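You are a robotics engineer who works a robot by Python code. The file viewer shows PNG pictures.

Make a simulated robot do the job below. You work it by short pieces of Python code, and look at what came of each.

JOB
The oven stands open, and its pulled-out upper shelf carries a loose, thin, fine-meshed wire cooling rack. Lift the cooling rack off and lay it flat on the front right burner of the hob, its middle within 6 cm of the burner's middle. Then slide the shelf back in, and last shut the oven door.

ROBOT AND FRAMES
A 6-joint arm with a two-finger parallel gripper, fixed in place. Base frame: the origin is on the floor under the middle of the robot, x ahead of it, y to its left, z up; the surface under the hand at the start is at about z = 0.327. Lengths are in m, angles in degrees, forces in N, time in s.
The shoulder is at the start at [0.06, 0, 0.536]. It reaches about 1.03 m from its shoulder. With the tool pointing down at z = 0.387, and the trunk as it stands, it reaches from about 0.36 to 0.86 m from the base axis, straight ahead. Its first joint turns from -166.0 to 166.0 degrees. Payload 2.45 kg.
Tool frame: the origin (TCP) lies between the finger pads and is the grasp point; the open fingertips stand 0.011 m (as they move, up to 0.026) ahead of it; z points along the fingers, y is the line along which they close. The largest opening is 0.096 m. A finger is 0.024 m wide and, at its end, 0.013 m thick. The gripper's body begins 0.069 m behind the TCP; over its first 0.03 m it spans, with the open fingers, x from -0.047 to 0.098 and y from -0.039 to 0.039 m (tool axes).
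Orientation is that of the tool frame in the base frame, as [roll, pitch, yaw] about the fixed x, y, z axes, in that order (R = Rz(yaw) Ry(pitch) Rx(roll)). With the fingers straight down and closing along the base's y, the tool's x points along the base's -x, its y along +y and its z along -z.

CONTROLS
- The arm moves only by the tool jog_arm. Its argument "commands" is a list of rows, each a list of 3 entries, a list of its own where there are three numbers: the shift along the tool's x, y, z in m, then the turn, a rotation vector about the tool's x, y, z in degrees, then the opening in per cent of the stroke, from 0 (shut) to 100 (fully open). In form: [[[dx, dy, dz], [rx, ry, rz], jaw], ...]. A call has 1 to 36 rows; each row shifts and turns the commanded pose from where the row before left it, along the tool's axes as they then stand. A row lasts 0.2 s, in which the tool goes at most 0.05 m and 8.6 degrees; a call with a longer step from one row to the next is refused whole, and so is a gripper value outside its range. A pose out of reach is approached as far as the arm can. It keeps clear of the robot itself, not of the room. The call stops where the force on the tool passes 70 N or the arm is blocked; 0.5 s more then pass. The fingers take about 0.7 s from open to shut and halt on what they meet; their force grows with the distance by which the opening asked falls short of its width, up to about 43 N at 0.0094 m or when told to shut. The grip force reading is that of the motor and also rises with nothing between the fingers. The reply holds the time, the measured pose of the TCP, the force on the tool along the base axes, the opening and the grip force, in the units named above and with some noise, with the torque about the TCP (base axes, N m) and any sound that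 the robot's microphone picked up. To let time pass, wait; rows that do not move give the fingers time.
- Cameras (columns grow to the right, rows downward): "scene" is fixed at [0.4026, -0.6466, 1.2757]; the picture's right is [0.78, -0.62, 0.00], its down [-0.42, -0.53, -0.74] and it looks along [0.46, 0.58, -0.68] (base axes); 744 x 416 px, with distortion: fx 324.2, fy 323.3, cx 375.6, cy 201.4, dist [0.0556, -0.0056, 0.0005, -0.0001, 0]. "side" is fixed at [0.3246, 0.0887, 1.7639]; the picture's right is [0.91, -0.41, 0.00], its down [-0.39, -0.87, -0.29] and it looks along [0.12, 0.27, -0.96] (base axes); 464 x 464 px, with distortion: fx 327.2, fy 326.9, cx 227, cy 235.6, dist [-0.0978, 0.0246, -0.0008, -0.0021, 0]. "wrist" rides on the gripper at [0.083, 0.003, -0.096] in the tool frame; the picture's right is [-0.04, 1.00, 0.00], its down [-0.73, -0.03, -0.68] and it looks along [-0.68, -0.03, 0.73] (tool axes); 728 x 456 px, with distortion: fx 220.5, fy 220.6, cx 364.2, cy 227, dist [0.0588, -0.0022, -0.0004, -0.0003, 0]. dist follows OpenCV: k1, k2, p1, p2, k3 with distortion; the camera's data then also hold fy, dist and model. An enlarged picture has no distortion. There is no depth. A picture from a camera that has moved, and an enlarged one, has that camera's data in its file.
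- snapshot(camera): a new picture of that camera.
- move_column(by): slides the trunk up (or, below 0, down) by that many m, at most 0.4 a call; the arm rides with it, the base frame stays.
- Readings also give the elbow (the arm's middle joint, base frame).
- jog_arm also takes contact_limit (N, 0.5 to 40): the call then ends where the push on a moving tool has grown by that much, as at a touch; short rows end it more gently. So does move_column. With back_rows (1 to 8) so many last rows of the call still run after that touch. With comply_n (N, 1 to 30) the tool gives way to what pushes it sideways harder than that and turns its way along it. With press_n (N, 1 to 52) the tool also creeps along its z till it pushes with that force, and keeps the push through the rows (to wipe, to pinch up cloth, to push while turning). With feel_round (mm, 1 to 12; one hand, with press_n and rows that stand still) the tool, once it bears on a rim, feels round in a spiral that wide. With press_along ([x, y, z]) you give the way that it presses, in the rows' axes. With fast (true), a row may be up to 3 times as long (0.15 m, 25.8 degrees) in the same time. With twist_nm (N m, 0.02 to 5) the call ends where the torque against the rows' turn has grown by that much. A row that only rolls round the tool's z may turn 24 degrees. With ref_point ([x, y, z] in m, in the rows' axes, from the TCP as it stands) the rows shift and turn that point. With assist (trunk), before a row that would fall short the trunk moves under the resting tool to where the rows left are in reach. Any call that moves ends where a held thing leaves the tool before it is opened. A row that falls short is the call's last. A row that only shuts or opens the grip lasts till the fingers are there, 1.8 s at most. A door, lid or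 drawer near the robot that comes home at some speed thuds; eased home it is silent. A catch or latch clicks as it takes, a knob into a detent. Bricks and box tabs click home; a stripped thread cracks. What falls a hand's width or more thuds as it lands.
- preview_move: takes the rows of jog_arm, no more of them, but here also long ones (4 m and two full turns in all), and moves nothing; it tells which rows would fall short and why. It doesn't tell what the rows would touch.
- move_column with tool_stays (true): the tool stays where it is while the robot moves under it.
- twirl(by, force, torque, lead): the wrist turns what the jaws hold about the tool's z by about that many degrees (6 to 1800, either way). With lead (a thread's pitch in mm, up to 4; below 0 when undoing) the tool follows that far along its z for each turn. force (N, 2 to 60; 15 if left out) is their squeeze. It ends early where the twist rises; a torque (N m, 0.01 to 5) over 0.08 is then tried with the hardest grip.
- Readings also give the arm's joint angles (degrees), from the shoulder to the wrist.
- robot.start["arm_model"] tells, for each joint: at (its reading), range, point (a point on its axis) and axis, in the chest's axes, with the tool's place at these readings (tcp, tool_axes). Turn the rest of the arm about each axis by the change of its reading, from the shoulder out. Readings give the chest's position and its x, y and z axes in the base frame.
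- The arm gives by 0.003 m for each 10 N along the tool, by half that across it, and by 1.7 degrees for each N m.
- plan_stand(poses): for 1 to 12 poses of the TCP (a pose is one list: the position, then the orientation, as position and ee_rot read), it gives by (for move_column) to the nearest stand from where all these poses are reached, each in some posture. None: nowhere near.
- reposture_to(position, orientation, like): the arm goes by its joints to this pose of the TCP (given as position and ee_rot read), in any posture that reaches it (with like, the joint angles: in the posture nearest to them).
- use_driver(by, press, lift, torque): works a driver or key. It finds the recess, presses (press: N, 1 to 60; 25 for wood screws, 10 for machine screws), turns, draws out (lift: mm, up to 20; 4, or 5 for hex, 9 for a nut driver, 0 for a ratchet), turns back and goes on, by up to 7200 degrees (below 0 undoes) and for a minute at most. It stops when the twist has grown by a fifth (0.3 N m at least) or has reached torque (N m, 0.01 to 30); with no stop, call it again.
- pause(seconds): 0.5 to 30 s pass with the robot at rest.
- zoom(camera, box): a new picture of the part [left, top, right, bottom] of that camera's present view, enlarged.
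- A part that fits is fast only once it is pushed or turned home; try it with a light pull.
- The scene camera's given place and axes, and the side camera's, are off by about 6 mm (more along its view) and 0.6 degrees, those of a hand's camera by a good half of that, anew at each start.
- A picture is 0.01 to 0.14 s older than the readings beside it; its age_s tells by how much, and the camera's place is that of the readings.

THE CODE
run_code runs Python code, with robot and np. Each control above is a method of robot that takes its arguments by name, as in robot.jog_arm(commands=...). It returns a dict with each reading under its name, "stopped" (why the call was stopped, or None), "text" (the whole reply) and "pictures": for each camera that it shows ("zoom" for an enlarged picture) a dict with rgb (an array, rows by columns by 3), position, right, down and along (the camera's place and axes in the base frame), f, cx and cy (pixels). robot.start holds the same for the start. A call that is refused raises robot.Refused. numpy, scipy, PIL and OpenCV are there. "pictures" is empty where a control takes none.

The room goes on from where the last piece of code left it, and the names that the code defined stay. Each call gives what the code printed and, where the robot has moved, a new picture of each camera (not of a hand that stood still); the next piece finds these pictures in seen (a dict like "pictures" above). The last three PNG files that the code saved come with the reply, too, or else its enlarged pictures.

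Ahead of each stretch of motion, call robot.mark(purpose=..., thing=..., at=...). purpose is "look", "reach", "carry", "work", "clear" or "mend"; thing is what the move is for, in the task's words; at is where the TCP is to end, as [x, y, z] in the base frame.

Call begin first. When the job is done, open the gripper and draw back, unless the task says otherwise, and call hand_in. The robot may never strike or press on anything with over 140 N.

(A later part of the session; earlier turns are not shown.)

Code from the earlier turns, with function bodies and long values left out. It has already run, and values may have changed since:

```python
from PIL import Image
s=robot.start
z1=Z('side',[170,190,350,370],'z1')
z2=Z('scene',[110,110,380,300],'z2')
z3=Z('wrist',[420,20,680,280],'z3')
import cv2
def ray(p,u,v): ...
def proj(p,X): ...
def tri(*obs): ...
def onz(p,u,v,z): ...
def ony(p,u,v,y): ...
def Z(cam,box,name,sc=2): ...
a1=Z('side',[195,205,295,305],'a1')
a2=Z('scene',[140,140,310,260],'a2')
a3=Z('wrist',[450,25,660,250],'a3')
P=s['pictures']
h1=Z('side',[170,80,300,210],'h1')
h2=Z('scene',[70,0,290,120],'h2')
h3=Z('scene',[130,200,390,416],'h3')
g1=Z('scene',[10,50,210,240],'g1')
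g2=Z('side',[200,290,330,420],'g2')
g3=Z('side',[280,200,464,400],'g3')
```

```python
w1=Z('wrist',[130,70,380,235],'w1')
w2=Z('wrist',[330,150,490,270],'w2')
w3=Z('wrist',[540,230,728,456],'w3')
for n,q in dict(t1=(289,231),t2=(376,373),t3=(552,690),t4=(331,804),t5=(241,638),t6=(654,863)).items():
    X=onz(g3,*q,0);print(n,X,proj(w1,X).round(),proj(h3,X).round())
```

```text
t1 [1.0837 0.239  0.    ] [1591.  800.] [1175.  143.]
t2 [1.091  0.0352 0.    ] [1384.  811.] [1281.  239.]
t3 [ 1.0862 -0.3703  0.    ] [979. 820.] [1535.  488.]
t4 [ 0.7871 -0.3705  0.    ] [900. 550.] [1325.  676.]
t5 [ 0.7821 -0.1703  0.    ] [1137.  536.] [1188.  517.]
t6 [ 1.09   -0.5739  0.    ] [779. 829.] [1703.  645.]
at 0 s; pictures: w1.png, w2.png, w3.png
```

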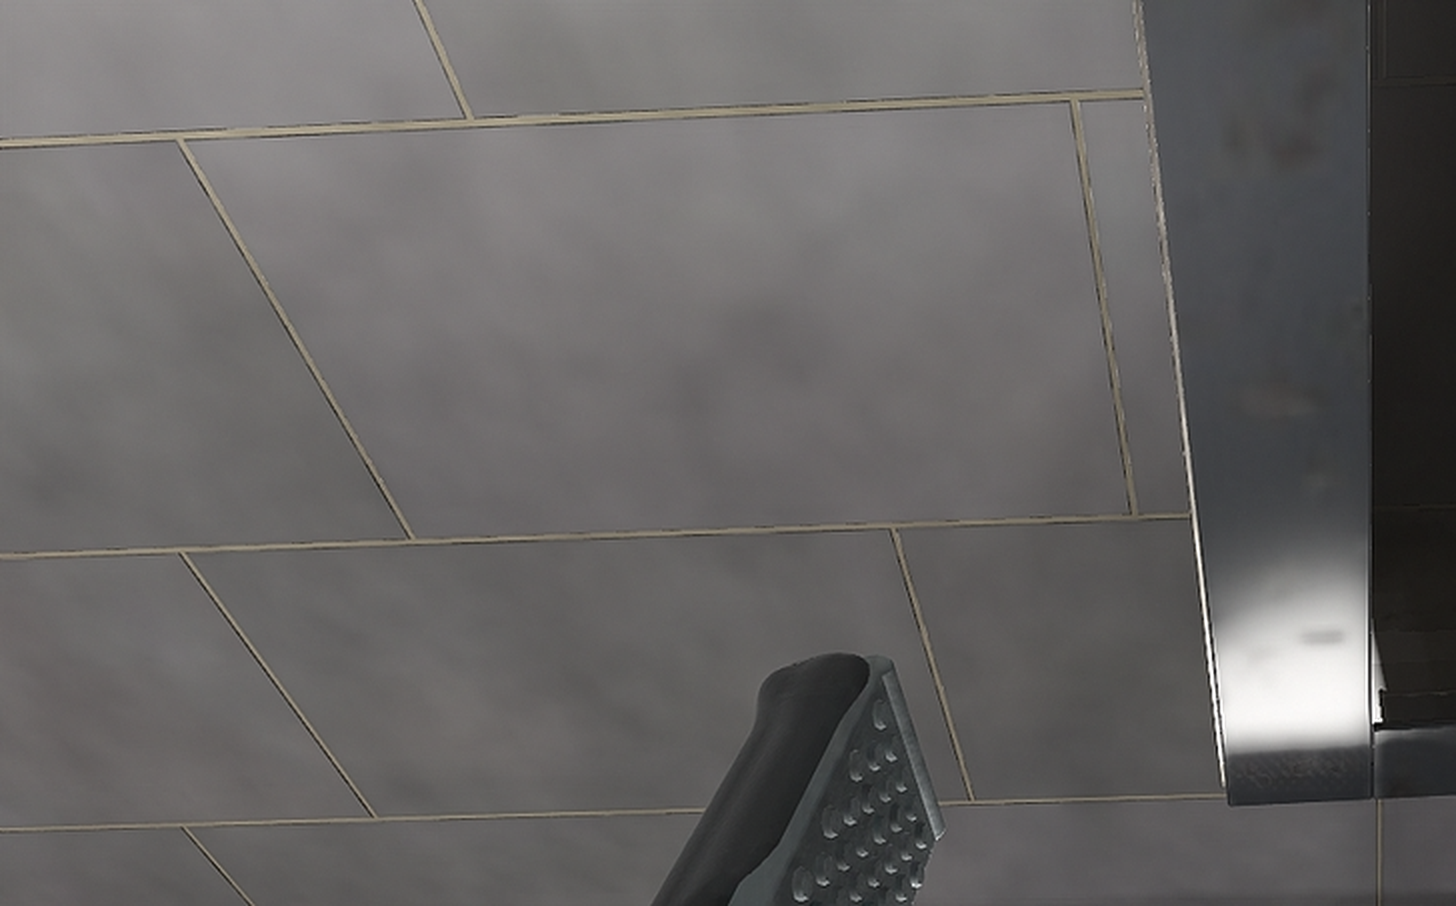

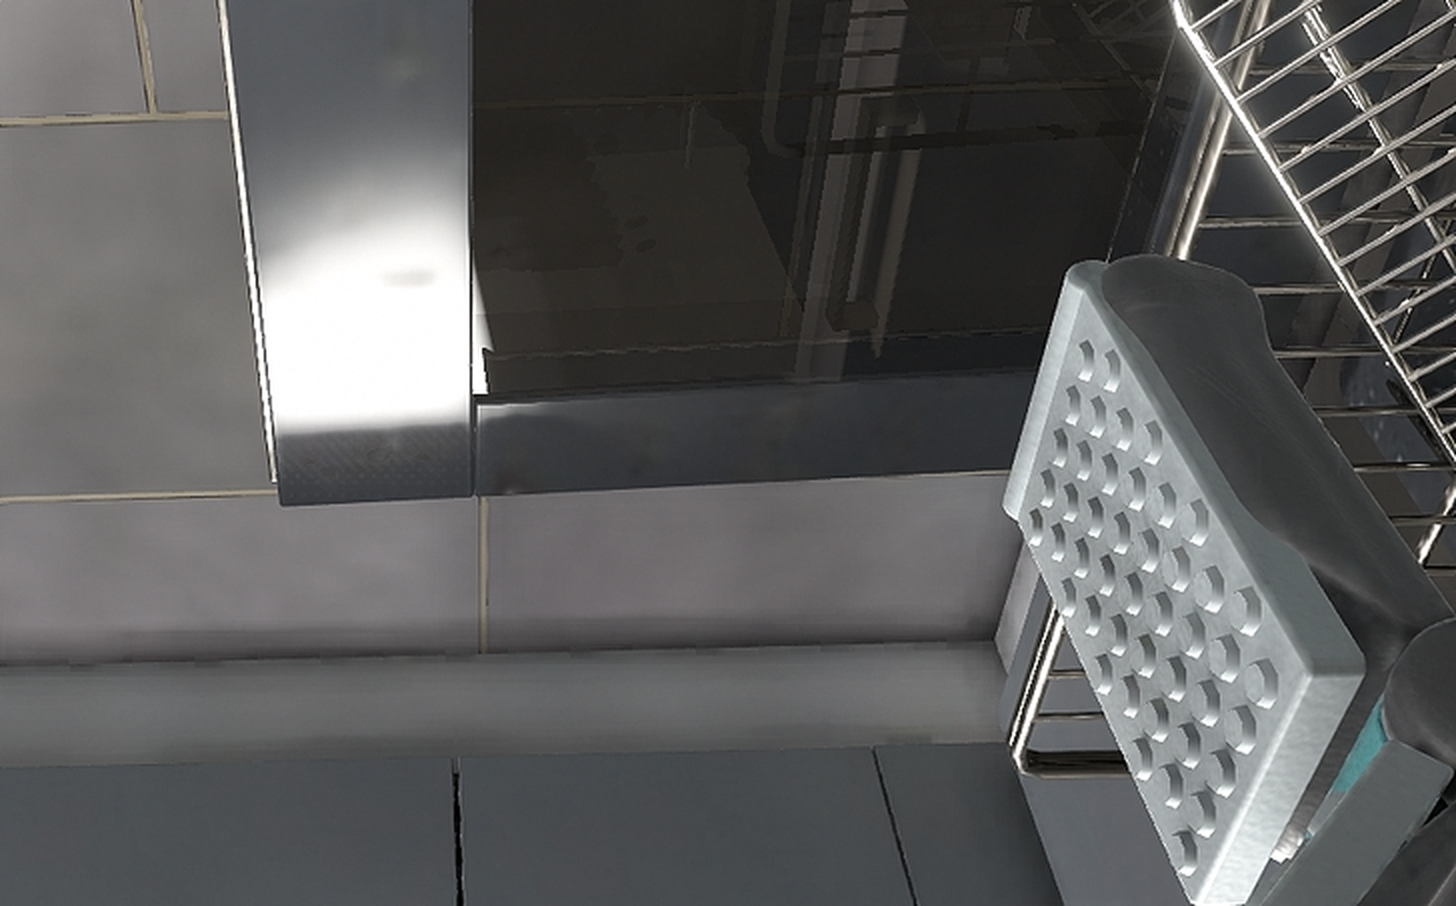

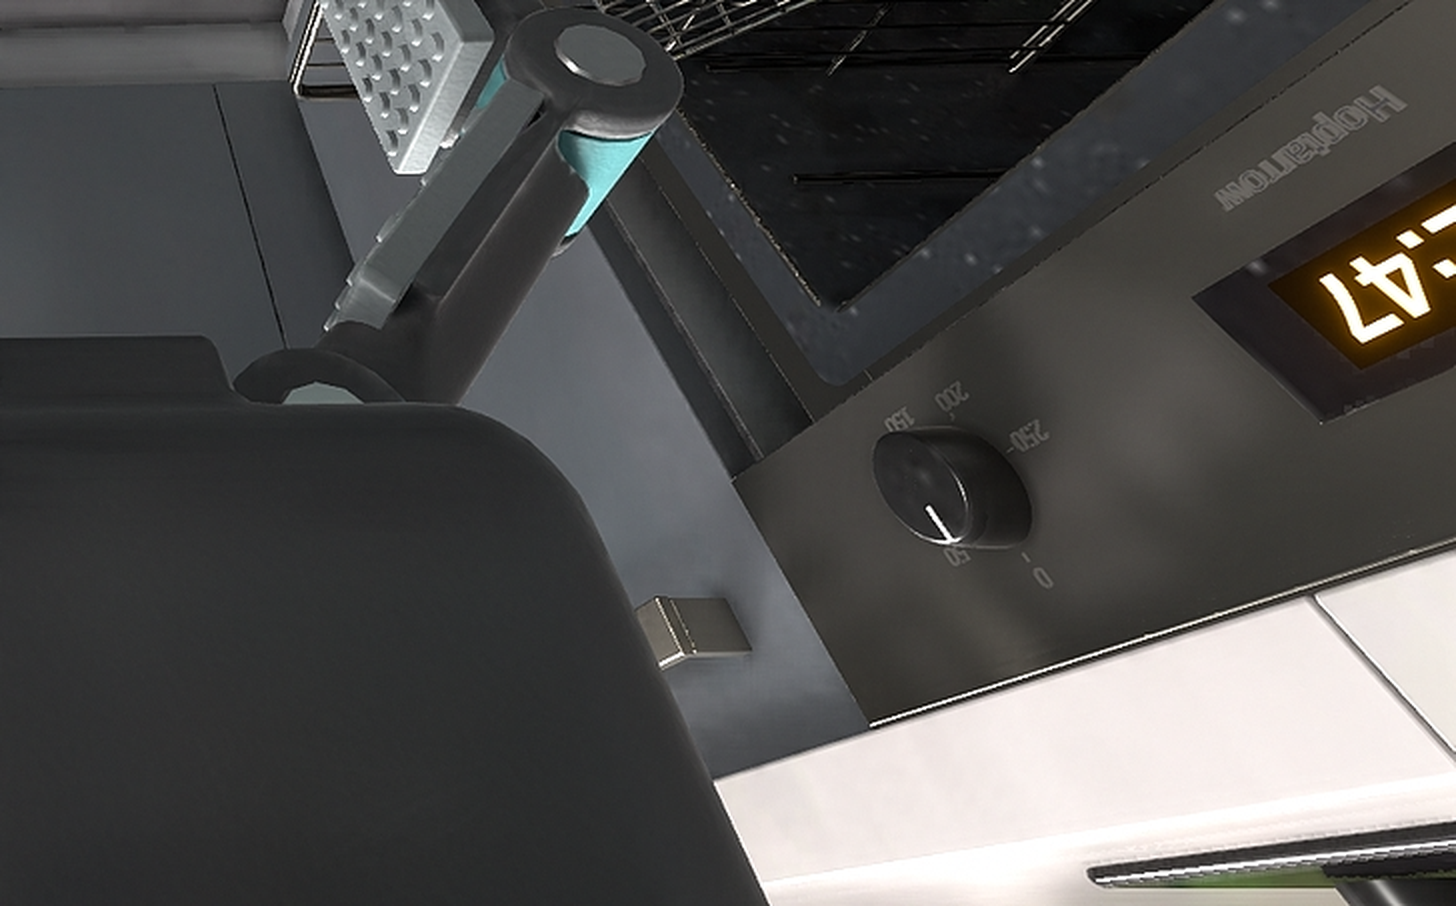

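```python
from scipy.spatial.transform import Rotation as Rot
from scipy.optimize import least_squares
def Rof(r): return Rot.from_euler('xyz',r['ee_rot'],degrees=True).as_matrix()
R0=Rof(s)
for p in (a1,h1,g2,g3,z1,P['side']): p['cam']=0
for p in (a2,h2,h3,g1,z2,P['scene']): p['cam']=1
for p in (a3,w1,w2,w3,z3,P['wrist']): p['cam']=2
def corr(p,c=None):
    if c is None: c=CAL
    k=p['cam'];q=dict(p)
    B=np.array([p['right'],p['down'],p['along']]).T
    B2=B@Rot.from_rotvec(c[6*k:6*k+3]).as_matrix()
    q['right'],q['down'],q['along']=B2.T; q['position']=np.array(p['position'])+B@c[6*k+3:6*k+6]
    return q
F={
't1':([(g3,289,231),(h3,1170,160)],{2:0}),
't2':([(g3,376,373),(h3,1277,260)],{2:0}),
't3':([(g3,552,690),(w1,973,801)],{2:0}),
't4':([(g3,331,804),(h3,1323,711),(w1,894,526)],{2:0}),
't5':([(g2,882,373),(h3,1181,544),(w1,1133,518)],{2:0}),
't7':([(h3,920,747),(w1,1075,97)],{2:0}),
'winFR':([(h3,1032,234),(g2,860,128),(w2,475,402)],{}),
'winFL':([(h3,527,540),(g2,207,439)],{}),
'seamL':([(h3,443,589),(g2,125,482)],{}),
'seamR':([(g3,273,458),(w2,474,495),(h3,1087,207)],{}),
'doorFR':([(h3,1143,270),(w2,281,505),(g3,324,544)],{}),
'dispUR':([(h2,874,716),(w3,1322,422)],{}),
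'dispLR':([(h2,905,799),(w3,1193,298)],{}),
'wtb':([(h2,915,630),(w3,1314,597)],{}),
'wth':([(h1,680,735),(h2,829,485)],{}),
'wtt':([(h1,752,876),(h2,884,535)],{}),
'panelLR':([(h2,1425,709),(w3,733,481)],{}),
'psRo':([(h1,675,362),(h2,835,260)],{}),
'psRi':([(h1,485,437),(h2,627,300)],{}),
'psFo':([(h1,553,668),(h2,643,373)],{}),
'psFi':([(h1,462,491),(h2,590,315)],{}),
'psLo':([(h1,200,550),(h2,292,358)],{}),
'psBo':([(h1,335,252),(h2,518,245)],{}),
'A':([(a1,526,870),(a2,668,608),(a3,415,487)],{}),
'B':([(a1,82,660),(a3,997,79)],{}),
'C':([(a1,850,120),(a2,1018,142)],{}),
'D':([(a2,700,103),(a3,1080,705)],{}),
'shFL':([(g2,58,130),(a2,243,770)],{}),
'shFR':([(g3,195,263),(a2,1266,314),(w2,1018,770)],{}),
'ball':([(g2,474,568)],{0:.3666,1:-.011,2:1.0697}),
}
def bundle(F):
    names=list(F)
    X0=[tri(*F[n][0])[0] if len(F[n][0])>1 else np.array([F[n][1][i] for i in range(3)]) for n in names]
    def res(v,show=False):
        c=v[:18];out=[]
        for k,(sa,sp) in enumerate([(.006,.005),(.006,.005),(.0035,.0025)]):
            out+=list(c[6*k:6*k+3]/sa)+list(c[6*k+3:6*k+6]/sp)
        for i,n in enumerate(names):
            X=v[18+3*i:21+3*i];rr=[]
            for p,u,w in F[n][0]:
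                e=(proj(corr(p,c),X)-[u,w]);rr.append(e.round(1).tolist());out+=list(e/2.)
            for a,val in F[n][1].items(): out.append((X[a]-val)/.0015)
            if show: print(n,X.round(4),rr)
        return np.array(out)
    r=least_squares(res,np.r_[np.zeros(18),np.ravel(X0)],loss='soft_l1',f_scale=2)
    res(r.x,True)
    return r.x[:18],{n:r.x[18+3*i:21+3*i] for i,n in enumerate(names)}
CAL,PT=bundle(F)
print(CAL.reshape(3,6).round(4))
```

```text
t1 [1.0719 0.2333 0.    ] [[0.1, -0.1], [-0.1, 0.1]]
t2 [ 1.0776e+00  2.9500e-02 -2.0000e-04] [[-0.5, 0.9], [0.3, -1.1]]
t3 [ 1.0729e+00 -3.7480e-01 -1.0000e-04] [[-0.2, 0.6], [0.4, 0.4]]
t4 [ 7.745e-01 -3.748e-01 -6.000e-04] [[-0.9, 0.8], [-1.3, -0.1], [-0.5, 2.1]]
t5 [ 7.71e-01 -1.73e-01  3.00e-04] [[0.5, 0.3], [1.4, -0.7], [0.8, -2.0]]
t7 [ 4.700e-01 -1.713e-01 -2.000e-04] [[-0.7, -0.0], [-0.3, 0.4]]
winFR [0.7455 0.0122 0.335 ] [[1.0, 1.2], [-1.9, 0.0], [0.1, 1.3]]
winFL [0.2939 0.0133 0.3319] [[-2.2, 1.3], [2.2, -1.2]]
seamL [0.2369 0.0116 0.336 ] [[0.1, -0.0], [-0.1, 0.0]]
seamR [0.8027 0.0113 0.3316] [[1.8, -1.5], [-0.7, -0.4], [-1.5, 0.1]]
doorFR [ 0.8013 -0.0808  0.3366] [[1.1, -1.0], [-0.2, -0.1], [-1.5, 0.3]]
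dispUR [0.5748 0.3762 0.8317] [[-0.2, -0.3], [-0.1, -0.1]]
dispLR [0.5746 0.376  0.7932] [[0.1, 0.2], [0.1, 0.1]]
wtb [0.5983 0.3576 0.8691] [[-0.0, -0.0], [-0.0, -0.0]]
wth [0.5987 0.4258 0.9078] [[-0.9, 0.4], [0.8, -0.6]]
wtt [0.5985 0.357  0.9081] [[1.7, -0.7], [-1.4, 1.0]]
panelLR [0.8143 0.3763 0.7624] [[-0.2, -0.6], [-0.3, -0.4]]
psRo [0.6579 0.5611 0.9534] [[-0.6, 0.2], [0.6, -0.4]]
psRi [0.5712 0.5618 0.9528] [[-0.9, 0.4], [0.9, -0.6]]
psFo [0.5516 0.4545 0.9545] [[0.3, -0.2], [-0.3, 0.2]]
psFi [0.5522 0.5416 0.955 ] [[0.6, -0.2], [-0.5, 0.4]]
psLo [0.4449 0.5612 0.9544] [[0.8, -0.4], [-0.7, 0.5]]
psBo [0.5512 0.6681 0.9545] [[-0.3, 0.1], [0.3, -0.2]]
A [0.4523 0.1637 0.5739] [[0.3, 0.9], [1.7, -3.9], [-0.2, -4.2]]
B [0.3268 0.3116 0.5728] [[-0.4, 0.1], [-0.0, 0.2]]
C [0.7112 0.3887 0.5709] [[0.0, -0.0], [-0.1, 0.0]]
D [0.5946 0.5502 0.5572] [[0.3, 2.5], [1.0, 1.6]]
shFL [0.2887 0.2003 0.5552] [[-1.3, 0.7], [0.8, -0.5]]
shFR [0.7503 0.198  0.555 ] [[1.5, -1.9], [-1.3, 1.9], [-0.2, 0.7]]
ball [ 0.3666 -0.0114  1.0698] [[-0.1, -0.2]]
[[-0.0054 -0.0042  0.0037  0.0017 -0.002   0.0014]
 [ 0.0028  0.0025  0.0013 -0.0037 -0.0068  0.0168]
 [-0.0065  0.0007  0.0004 -0.002   0.0004 -0.0031]]
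at 0 s; pictures: none, as the robot has not moved
```

```python
def ZC(cam,box,name,sc=2):
    p=Z(cam,box,name,sc);p['cam']={'side':0,'scene':1,'wrist':2}[cam];return p
f1=ZC('wrist',[560,30,650,110],'f1')
f2=ZC('wrist',[460,100,550,180],'f2')
f3=ZC('scene',[165,190,255,240],'f3')
A1=corr(a1)
for q in [(540,848),(700,487),(850,150),(97,635),(280,262),(110,695),(480,868),(760,67),(815,92)]:
    print(q,onz(A1,*q,.573))
```

```text
(540, 848) [0.4611 0.1695 0.573 ]
(700, 487) [0.5827 0.273  0.573 ]
(850, 150) [0.7044 0.3763 0.573 ]
(97, 635) [0.3364 0.3183 0.573 ]
(280, 262) [0.467  0.4302 0.573 ]
(110, 695) [0.3317 0.294  0.573 ]
(480, 868) [0.4365 0.1722 0.573 ]
(760, 67) [0.6869 0.425  0.573 ]
(815, 92) [0.7029 0.4054 0.573 ]
at 0 s; pictures: f1.png, f2.png, f3.png
```

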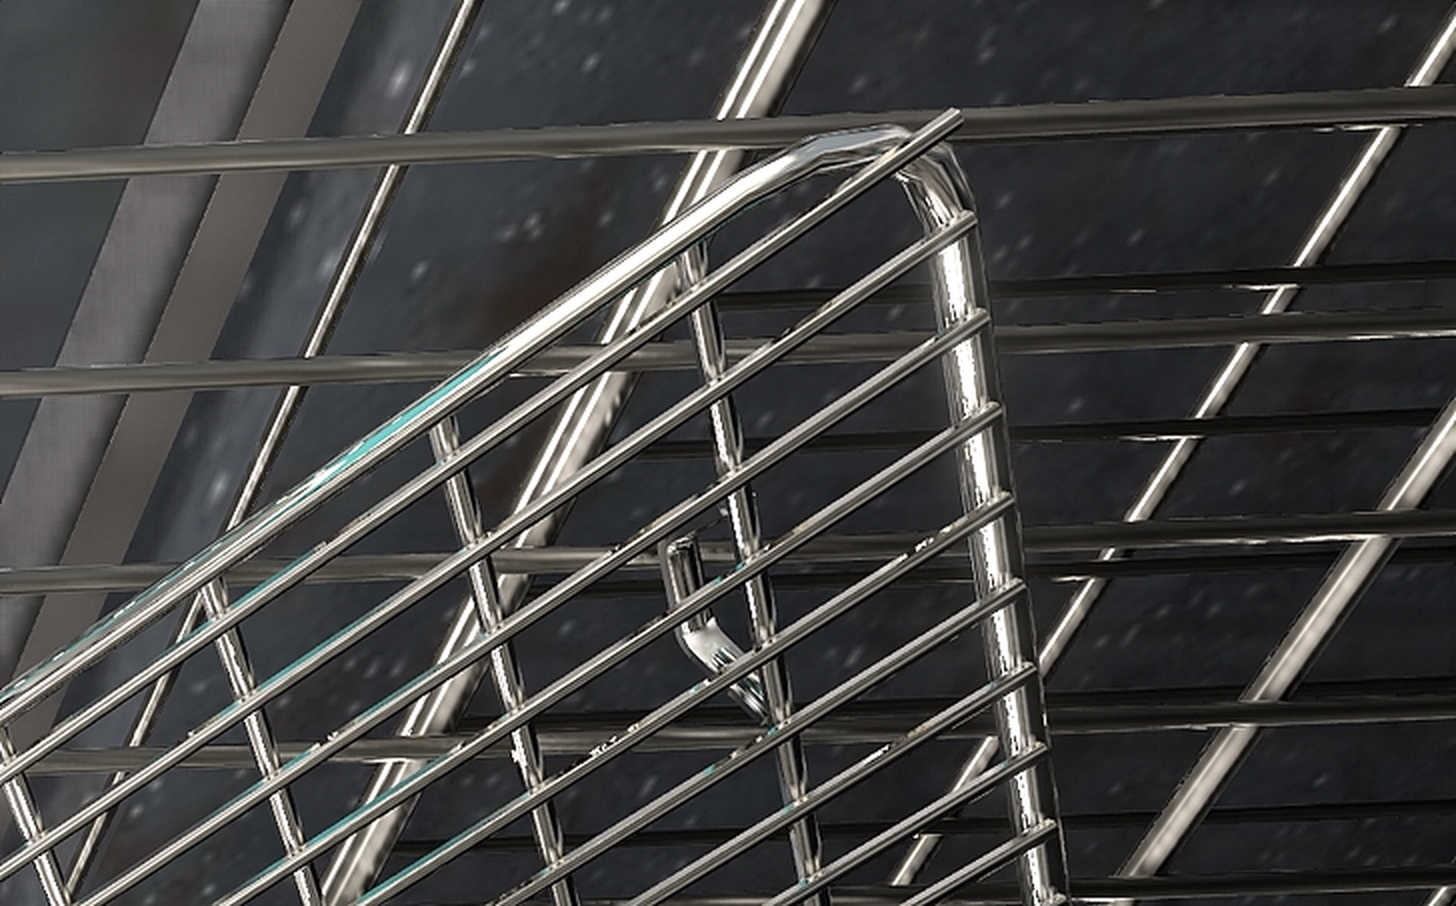

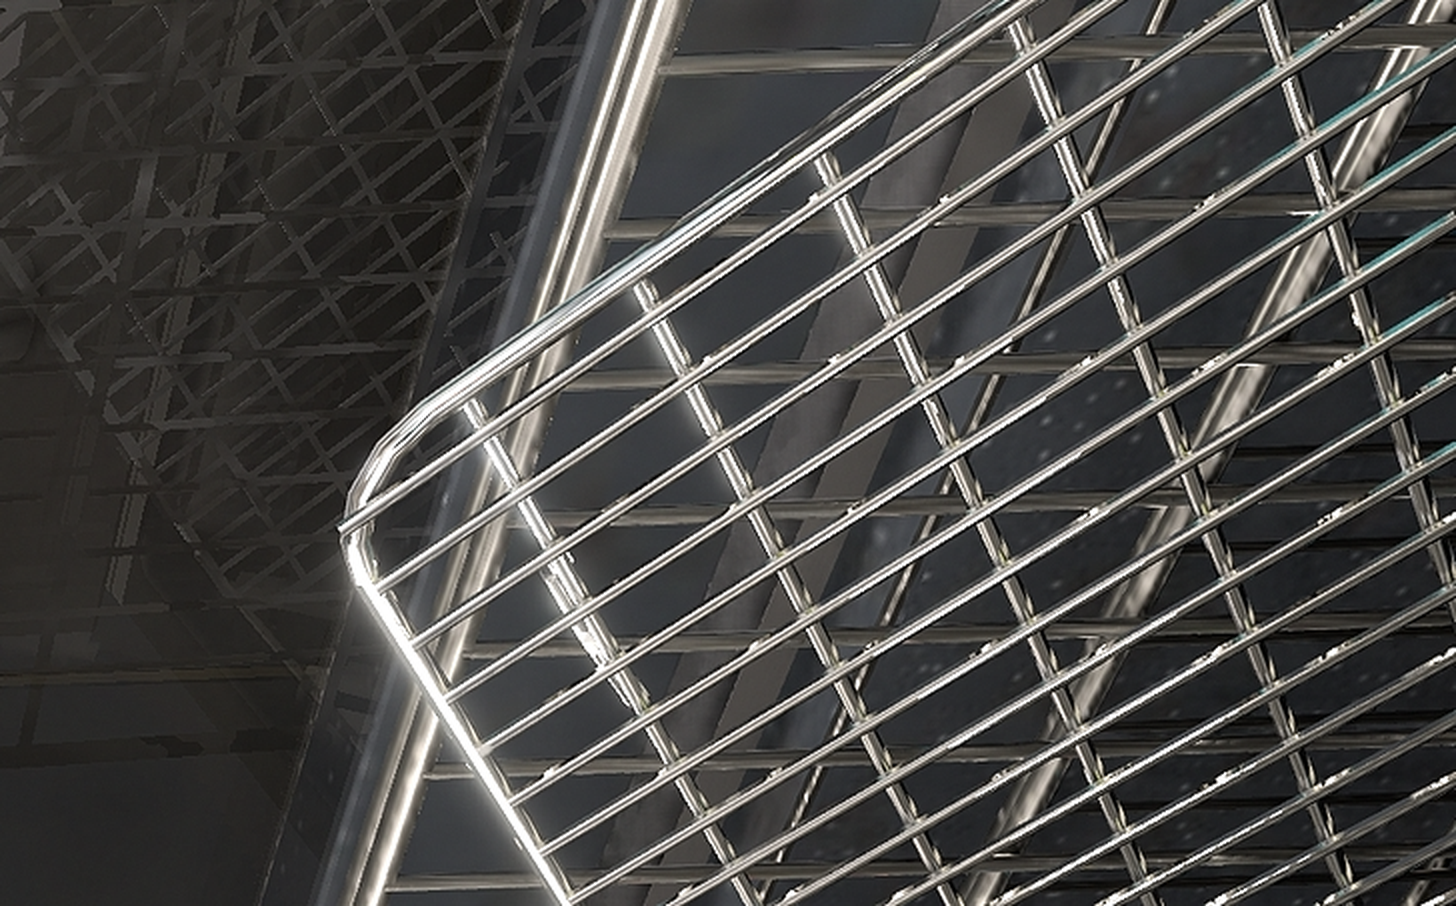

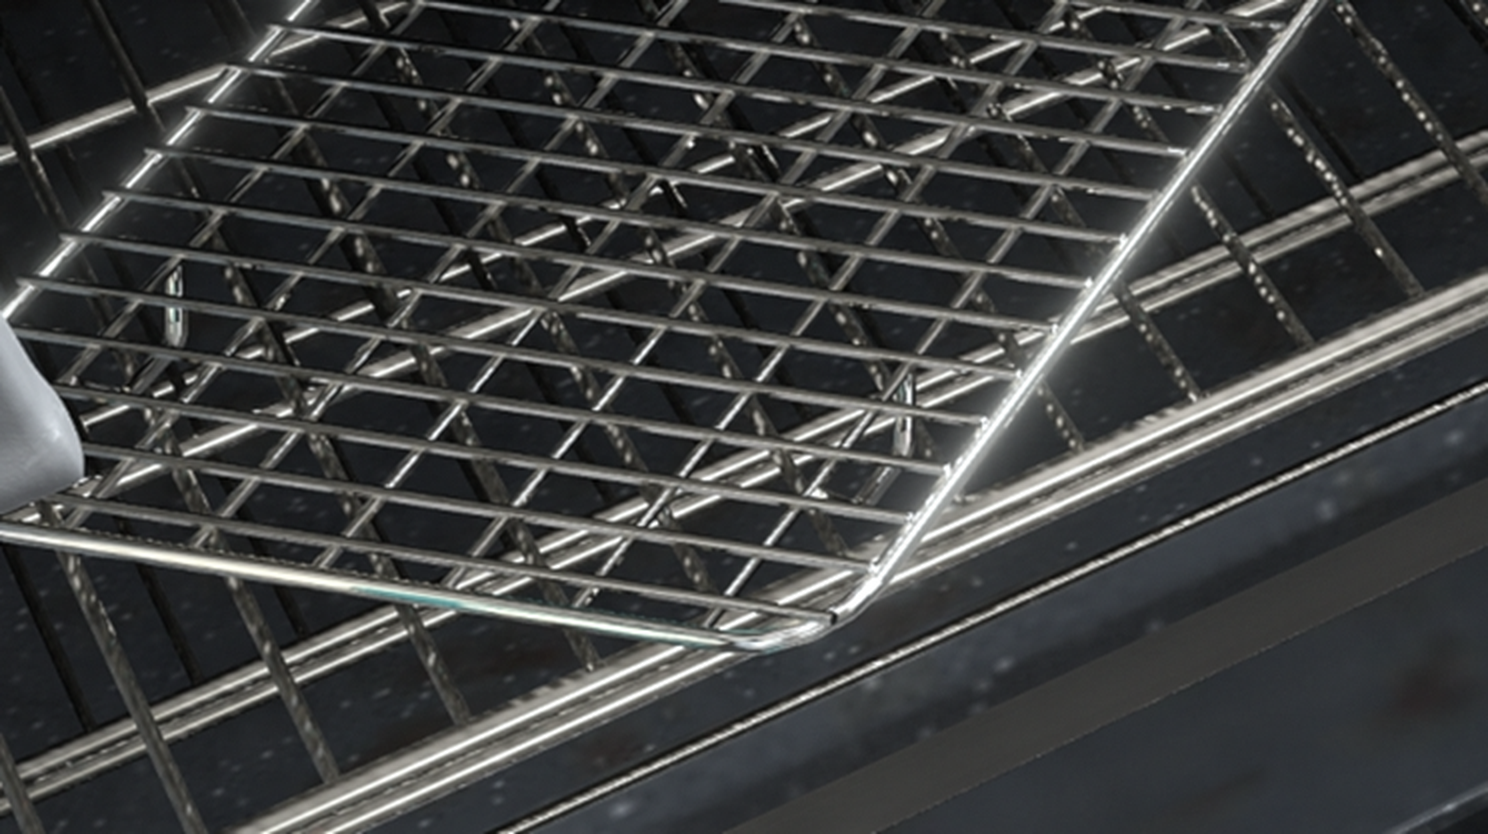

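```python
W2=corr(w2);F1=corr(f1);F2=corr(f2);F3=corr(f3);H3=corr(h3)
p0=np.array(s['position'])
for q in [(1085,272),(1008,510),(1312,672),(1200,903)]:
    print('pad',(R0.T@(ony(W2,*q,p0[1]+.048)-p0)).round(4))
def onx(p,u,v,x):
    o,d=ray(p,u,v);return (o+d*(x-o[0])/d[0]).round(4)
W3=corr(w3)
for q in [(1160,258),(1250,290),(1275,360),(1440,600)]:
    print('fingerback',(R0.T@(onx(W2,*q,p0[0]-.012)-p0)).round(4))
for q in [(600,55),(682,80),(320,400)]:
    print('knuckle',(R0.T@(onx(W3,*q,p0[0]-.014)-p0)).round(4))
print('wire1 end',tri((F2,341,528),(F3,833,617),(A1,528,872)))
print('wire5 end',tri((F2,478,752),(F3,986,423)))
for q in [(640,30),(372,880)]: print('bar w',onz(F2,*q,.555))
for q in [(215,925),(920,605)]: print('bar side',onz(A1,*q,.555))
for q in [(260,830),(1480,285)]: print('bar scene',onz(F3,*q,.555))
print('outer panel',onx(H3,1160,291,.815),onx(H3,486,737,.224),onz(H3,1160,291,.29),onz(H3,486,737,.29))
print('lower shelf', onx(corr(a2),1103,343,.75),onx(corr(a2),300,686,.289))

AM=s['arm_model']
def fk(q,chest=np.array([0,0,.536])):
    T=np.eye(4);pts=[]
    for i in range(7):
        a=np.array(AM['axis'][i]);p=np.array(AM['point'][i]);pts.append(T[:3,:3]@p+T[:3,3]+chest)
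        if not a.any(): continue
        R=Rot.from_rotvec(a/np.linalg.norm(a)*np.radians(q[i]-AM['at'][i])).as_matrix()
        M=np.eye(4);M[:3,:3]=R;M[:3,3]=p-R@p;T=T@M
    return T[:3,:3]@AM['tcp']+T[:3,3]+chest,T[:3,:3]@np.array(AM['tool_axes']).T,pts
def ik(p,R,q0):
    def f(q):
        a,b,_=fk(q);return np.r_[a-p,.3*Rot.from_matrix(b@R.T).as_rotvec(),q[2]]
    r=least_squares(f,q0);return r.x,r.cost
def Rlev(head,down=0):
    h=np.radians(head);d=np.radians(down)
    z=np.array([np.cos(h)*np.cos(d),np.sin(h)*np.cos(d),-np.sin(d)]);x=np.array([-np.sin(h),np.cos(h),0])
    return np.array([x,np.cross(z,x),z]).T
def torows(p,R,poses):
    rows=[]
    for p2,R2,j in poses:
        rows.append([(R.T@(p2-p)).tolist(),Rot.from_matrix(R.T@R2).as_rotvec(degrees=True).tolist(),float(j)]);p,R=p2,R2
    return rows
from math import comb
def bez(C,t):
    n=len(C)-1;return sum(comb(n,i)*t**i*(1-t)**(n-i)*np.array(c,float) for i,c in enumerate(C))
def slerp(Ra,Rb,t): return Ra@Rot.from_rotvec(t*Rot.from_matrix(Ra.T@Rb).as_rotvec()).as_matrix()
def timed(fun,v=.04,w=7.,ramp=3):
    ts=np.linspace(0,1,401);Q=[fun(t) for t in ts]
    c=np.r_[0,np.cumsum([max(np.linalg.norm(b[0]-a[0])/v,np.degrees(Rot.from_matrix(a[1].T@b[1]).magnitude())/w,1e-9) for a,b in zip(Q,Q[1:])])]
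    n=1
    while True:
        sp=np.array([min(1,(i+1)/(ramp+1),(n-i)/(ramp+1)) for i in range(n)])
        if sp.sum()>=c[-1]: break
        n+=1
    return [fun(t) for t in np.interp(np.cumsum(sp)/sp.sum()*c[-1],c,ts)]
def showik(poses,q):
    for p,R,j in poses:
        q,c=ik(p,R,q);print(p.round(3),q.round(0),round(j),'elbow',fk(q)[2][3].round(2),'' if c<1e-8 else 'FAIL')
Rg=Rlev(78);pg=np.array([.4485,.162,.572]);pre=pg-.045*Rg[:,2]
poses=timed(lambda t:(bez([p0,p0+[.04,.03,-.12],pre-.06*Rg[:,2],pre],t),slerp(R0,Rg,1-(1-t)**1.8),100-65*t))
rows=torows(p0,R0,poses);showik(poses,np.array(s['joint angles']))
print(robot.preview_move(commands=rows)['text'])
```

```text
pad [ 0.0212  0.048  -0.0013]
pad [-0.0013  0.048   0.0002]
pad [ 0.0217  0.048  -0.0391]
pad [ 0.0021  0.048  -0.0391]
fingerback [0.012  0.0607 0.0142]
fingerback [0.012  0.0658 0.0095]
fingerback [0.012  0.0643 0.0005]
fingerback [ 0.012   0.0647 -0.0244]
knuckle [ 0.014   0.0656 -0.0344]
knuckle [ 0.014   0.0715 -0.0378]
knuckle [ 0.014   0.0288 -0.0676]
wire1 end (array([0.453 , 0.1633, 0.5731]), [0.0005, 0.0007, 0.0003])
wire5 end (array([0.4918, 0.1966, 0.5713]), [0.0, 0.0])
bar w [0.3904 0.1932 0.555 ]
bar w [0.5251 0.1947 0.555 ]
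bar side [0.3335 0.1965 0.555 ]
bar side [0.646 0.195 0.555]
bar scene [0.3604 0.1953 0.555 ]
bar scene [0.5809 0.1944 0.555 ]
outer panel [ 0.815  -0.0851  0.2961] [ 0.224  -0.0868  0.2975] [ 0.8175 -0.0817  0.29  ] [ 0.2226 -0.0826  0.29  ]
lower shelf [0.75   0.459  0.3636] [0.289  0.4958 0.339 ]
[ 0.368 -0.011  0.845] [  3. -14.  -0.  92.   2. 102.  -3.] 99 elbow [-0.    0.    0.95] 
[ 0.37  -0.01   0.837] [  5. -14.  -0.  94.   5. 100.  -4.] 98 elbow [-0.    0.01  0.95] 
[ 0.374 -0.007  0.825] [  8. -14.   0.  96.  10.  98.  -6.] 96 elbow [-0.    0.01  0.95] 
[ 0.379 -0.002  0.809] [ 12. -14.  -0.  99.  16.  96.  -8.] 93 elbow [-0.    0.01  0.95] 
[0.384 0.002 0.792] [ 15. -14.   0. 103.  23.  94. -12.] 90 elbow [0.   0.02 0.95] 
[0.388 0.007 0.774] [ 18. -13.   0. 107.  29.  92. -15.] 87 elbow [0.01 0.02 0.95] 
[0.393 0.012 0.755] [ 20. -12.   0. 111.  35.  90. -19.] 84 elbow [0.01 0.02 0.95] 
[0.398 0.018 0.735] [ 22. -11.   0. 115.  41.  89. -23.] 80 elbow [0.02 0.02 0.95] 
[0.402 0.024 0.715] [ 24.  -9.   0. 119.  47.  88. -28.] 77 elbow [0.03 0.01 0.95] 
[0.407 0.032 0.693] [ 25.  -7.   0. 123.  53.  87. -33.] 73 elbow [0.05 0.   0.95] 
[0.412 0.04  0.671] [ 26.  -4.   0. 127.  59.  87. -39.] 69 elbow [ 0.07 -0.01  0.95] 
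[0.417 0.049 0.648] [ 26.   0.  -0. 131.  64.  87. -46.] 64 elbow [ 0.1  -0.02  0.95] 
[0.422 0.061 0.624] [ 25.   5.  -0. 135.  70.  88. -53.] 59 elbow [ 0.13 -0.03  0.95] 
[0.428 0.076 0.6  ] [ 23.  11.   0. 137.  76.  89. -60.] 52 elbow [ 0.17 -0.05  0.94] 
[0.433 0.093 0.582] [ 21.  16.  -0. 139.  81.  91. -66.] 45 elbow [ 0.2  -0.05  0.92] 
[0.437 0.109 0.573] [ 18.  19.   0. 140.  84.  92. -69.] 38 elbow [ 0.22 -0.05  0.92] 
[0.439 0.118 0.572] [ 17.  19.  -0. 140.  86.  92. -69.] 35 elbow [ 0.23 -0.05  0.92] 
every row is in reach
at 0 s; pictures: scene, wrist, side
```

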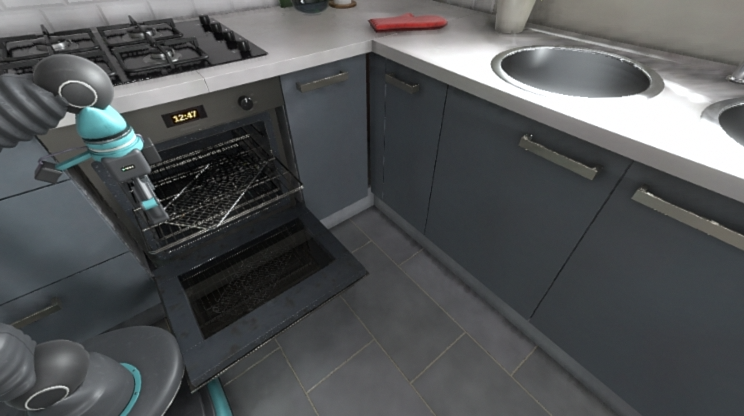

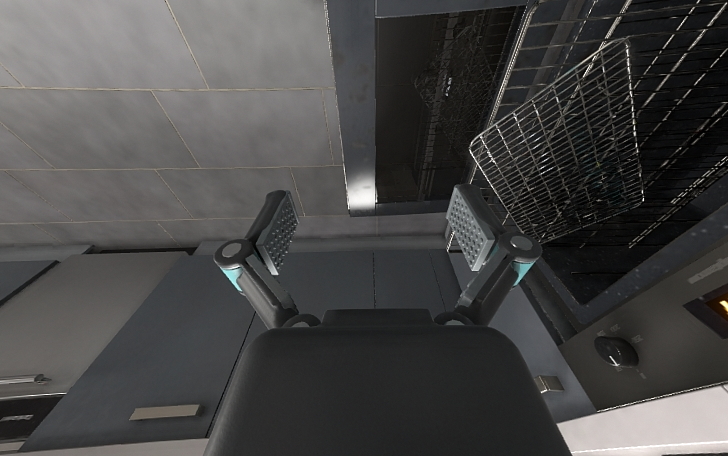

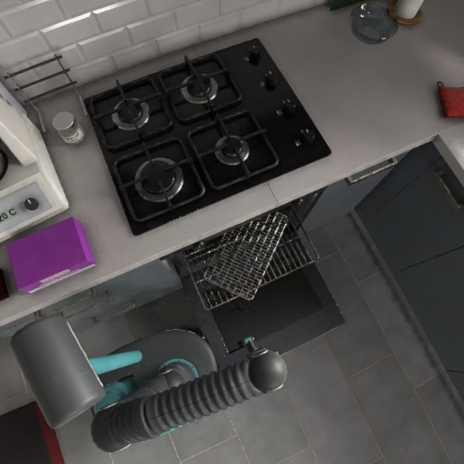

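```python
robot.mark(purpose='reach',thing='cooling rack',at=pg.tolist())
r=robot.jog_arm(commands=rows);print(r['text'])
cmd=poses[-1]
b1=ZC('wrist',[290,110,440,230],'b1')
b2=ZC('side',[215,270,285,340],'b2')
b3=ZC('scene',[175,200,265,260],'b3')
```

```text
time_s: 3.9
position: [0.4382, 0.1197, 0.5702]
ee_rot: [90.0, -0.1, 167.8]
wrist_force: [0.5, 0.5, -0.7]
wrist_torque: [0.01, 0.0, 0.0]
gripper_width: 0.0336
gripper_force: 0.0
joint angles: [16.3, 18.9, 0.0, 140.4, 86.1, 91.4, -69.2]
elbow: [0.2242, -0.0488, 0.9136]
joints allow a turn about the tool's z of: [240.0, -100.0]
trunk travel left (down, up): [-0.071, 0.079]
chest position: [-0.0009, 0.0009, 0.5359]
chest axes: [[1.0, 0.0, -0.0001], [0.0, 1.0, -0.0001], [0.0001, 0.0001, 1.0]]
at 4 s; pictures: scene, wrist, side, b1.png, b2.png, b3.png
```

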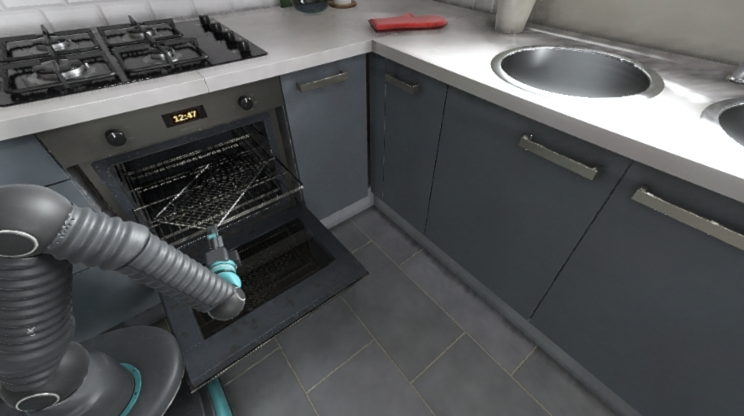

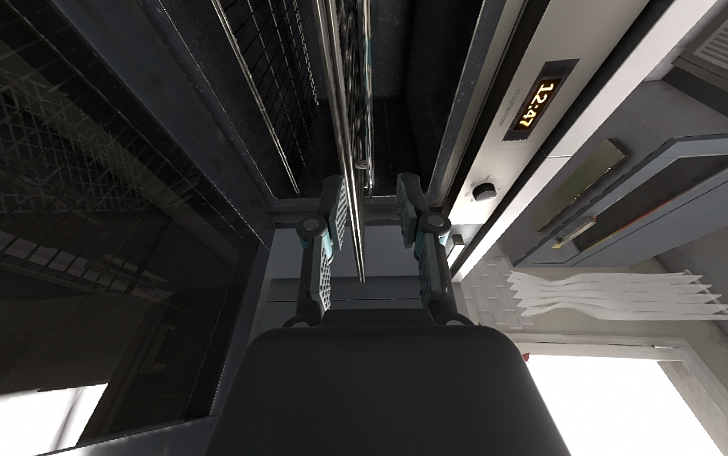

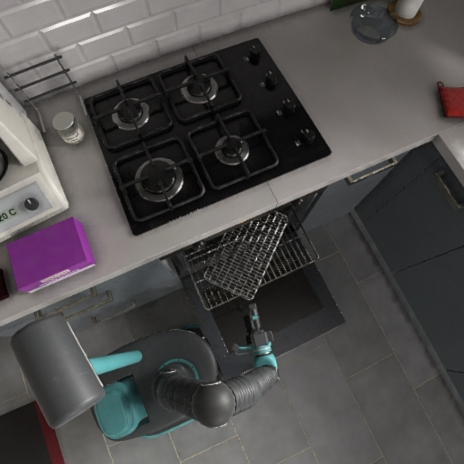

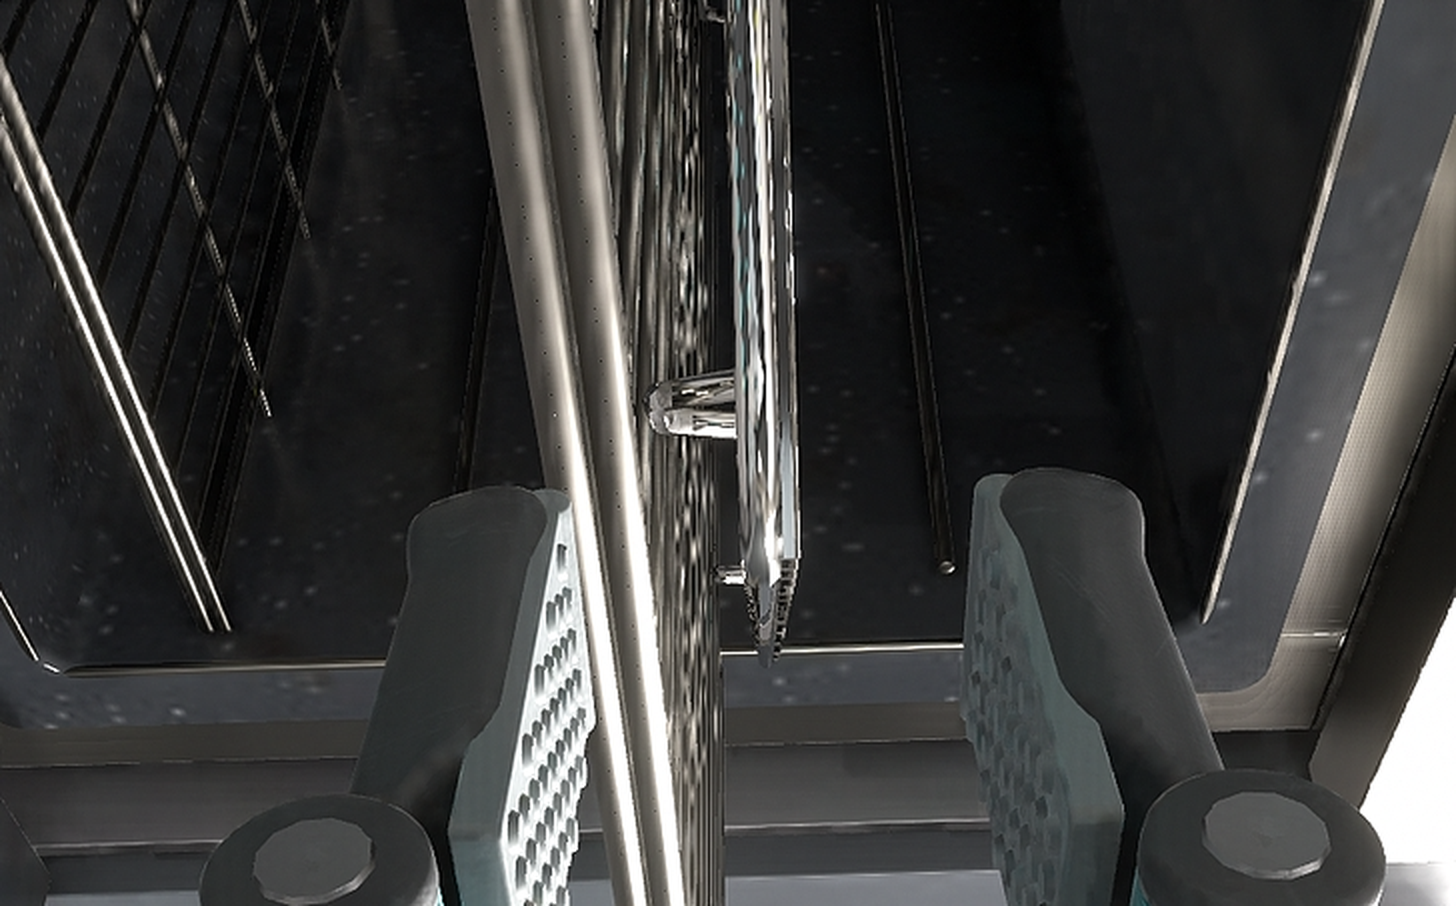

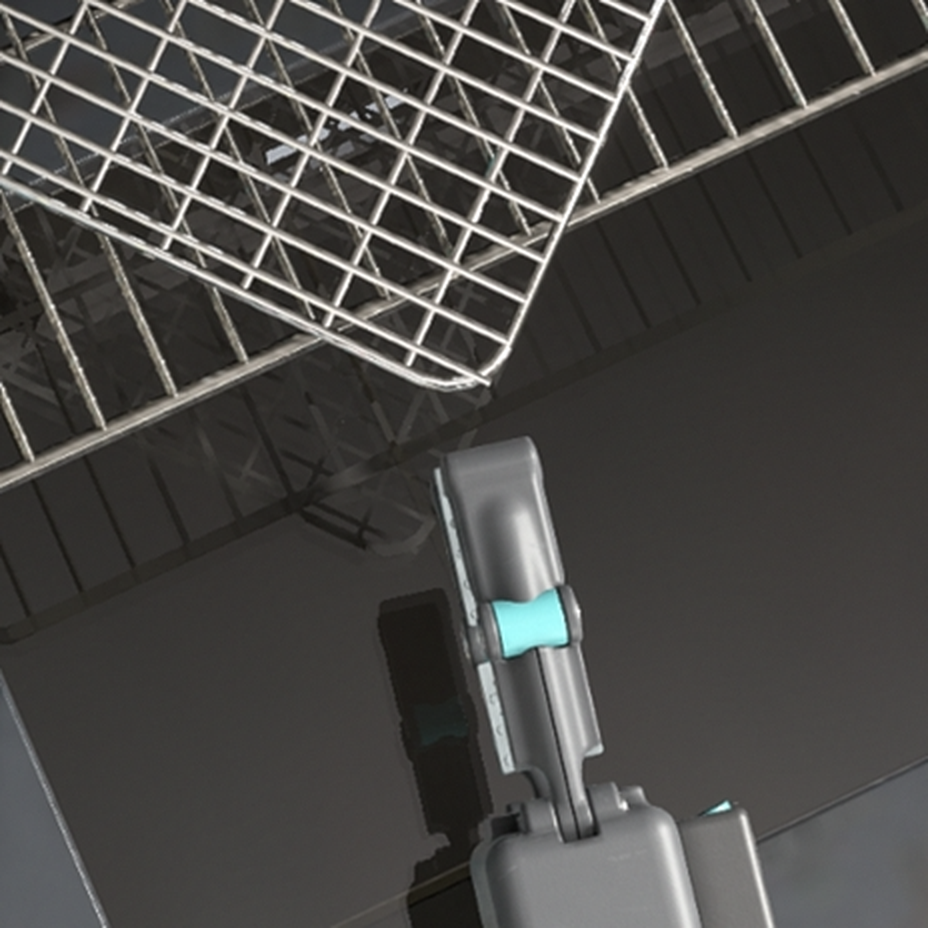

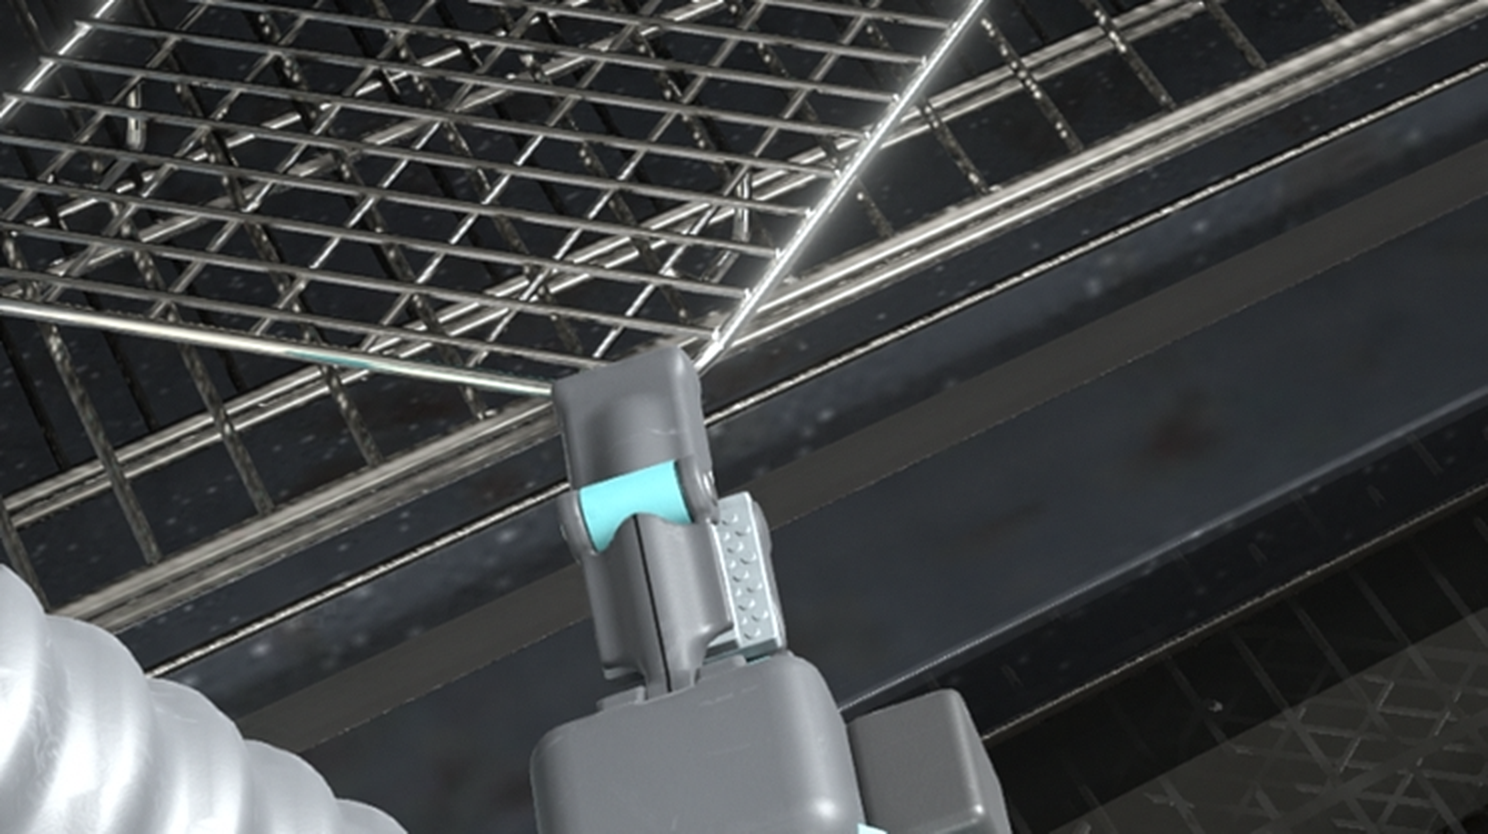

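```python
B1,B2,B3=corr(b1),corr(b2),corr(b3)
print('tips top finger',onz(B2,442,455,.597),onz(B2,532,436,.597), tri((B2,445,457),(B3,556,385)),tri((B2,531,438),(B3,682,348)))
print('rack corner',onz(B2,462,388,.570),onz(B2,490,384,.573))
print('bar front edge',onz(B2,300,349,.553),onz(B2,600,214,.553),onz(B3,300,522,.547),onz(B3,900,262,.547))
for q in [(545,470),(633,470),(470,10),(586,10),(617,890),(682,890)]: print('bar z',ony(B1,*q,.1955))
print('rack z',ony(B1,741,540,.165),ony(B1,783,540,.165),ony(B1,799,540,.165),'foot',ony(B1,650,410,.21))
print('lower shelf FR',onx(B1,218,630,.75), tri((B1,218,630),(corr(a2),1103,343)))
print('rail ends',onx(B1,947,568,.75))
```

```text
tips top finger [0.4308 0.1497 0.597 ] [0.4551 0.1443 0.597 ] (array([0.4312, 0.1489, 0.5977]), [0.0001, 0.0001]) (array([0.4546, 0.1439, 0.5973]), [0.0, 0.0])
rack corner [0.4461 0.1653 0.57  ] [0.4533 0.1629 0.573 ]
bar front edge [0.4109 0.195  0.553 ] [0.5045 0.1942 0.553 ] [0.3777 0.2013 0.547 ] [0.5049 0.1981 0.547 ]
bar z [0.4705 0.1955 0.5466]
bar z [0.471  0.1955 0.5571]
bar z [0.4154 0.1955 0.5467]
bar z [0.4159 0.1955 0.5574]
bar z [0.5588 0.1955 0.5471]
bar z [0.5594 0.1955 0.5576]
rack z [0.4537 0.165  0.5701] [0.4539 0.165  0.5743] [0.454  0.165  0.5759] foot [0.4742 0.21   0.5586]
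lower shelf FR [0.75   0.4394 0.3868] (array([0.7397, 0.4283, 0.3907]), [0.0013, 0.0013])
rail ends [0.75   0.4568 0.6349]
at 4 s; pictures: none, as the robot has not moved
```

```python
d=np.array([-.0025,0,.043])
rows=[[(d*k).tolist(),[0,0,0],j] for k,j in zip([.2,.3,.28,.15,.07],[35,32,28,24,22])]+[[[0,0,0],[0,0,0],0],[[0,0,0],[0,0,0],0]]
r=robot.jog_arm(commands=rows);print(r['text'])
cmd=(cmd[0]+cmd[1]@d,cmd[1],0)
b1=ZC('wrist',[290,140,440,260],'b1')
b2=ZC('side',[215,260,285,330],'b2')
```

```text
time_s: 6.1
position: [0.4499, 0.1607, 0.5708]
ee_rot: [90.0, -0.1, 167.8]
wrist_force: [-0.1, 0.1, 0.0]
mean force: [0.54, 0.28, 0.15]
wrist_torque: [-0.02, -0.01, -0.04]
gripper_width: 0.0053
gripper_force: 41.9
joint angles: [9.2, 19.1, 0.0, 139.9, 92.7, 88.9, -68.9]
elbow: [0.2312, -0.0288, 0.9163]
joints allow a turn about the tool's z of: [240.0, -100.0]
trunk travel left (down, up): [-0.071, 0.079]
chest position: [-0.0009, 0.0009, 0.5359]
chest axes: [[1.0, 0.0, -0.0001], [0.0, 1.0, -0.0001], [0.0001, 0.0001, 1.0]]
at 6 s; pictures: scene, wrist, side, b1.png, b2.png
```

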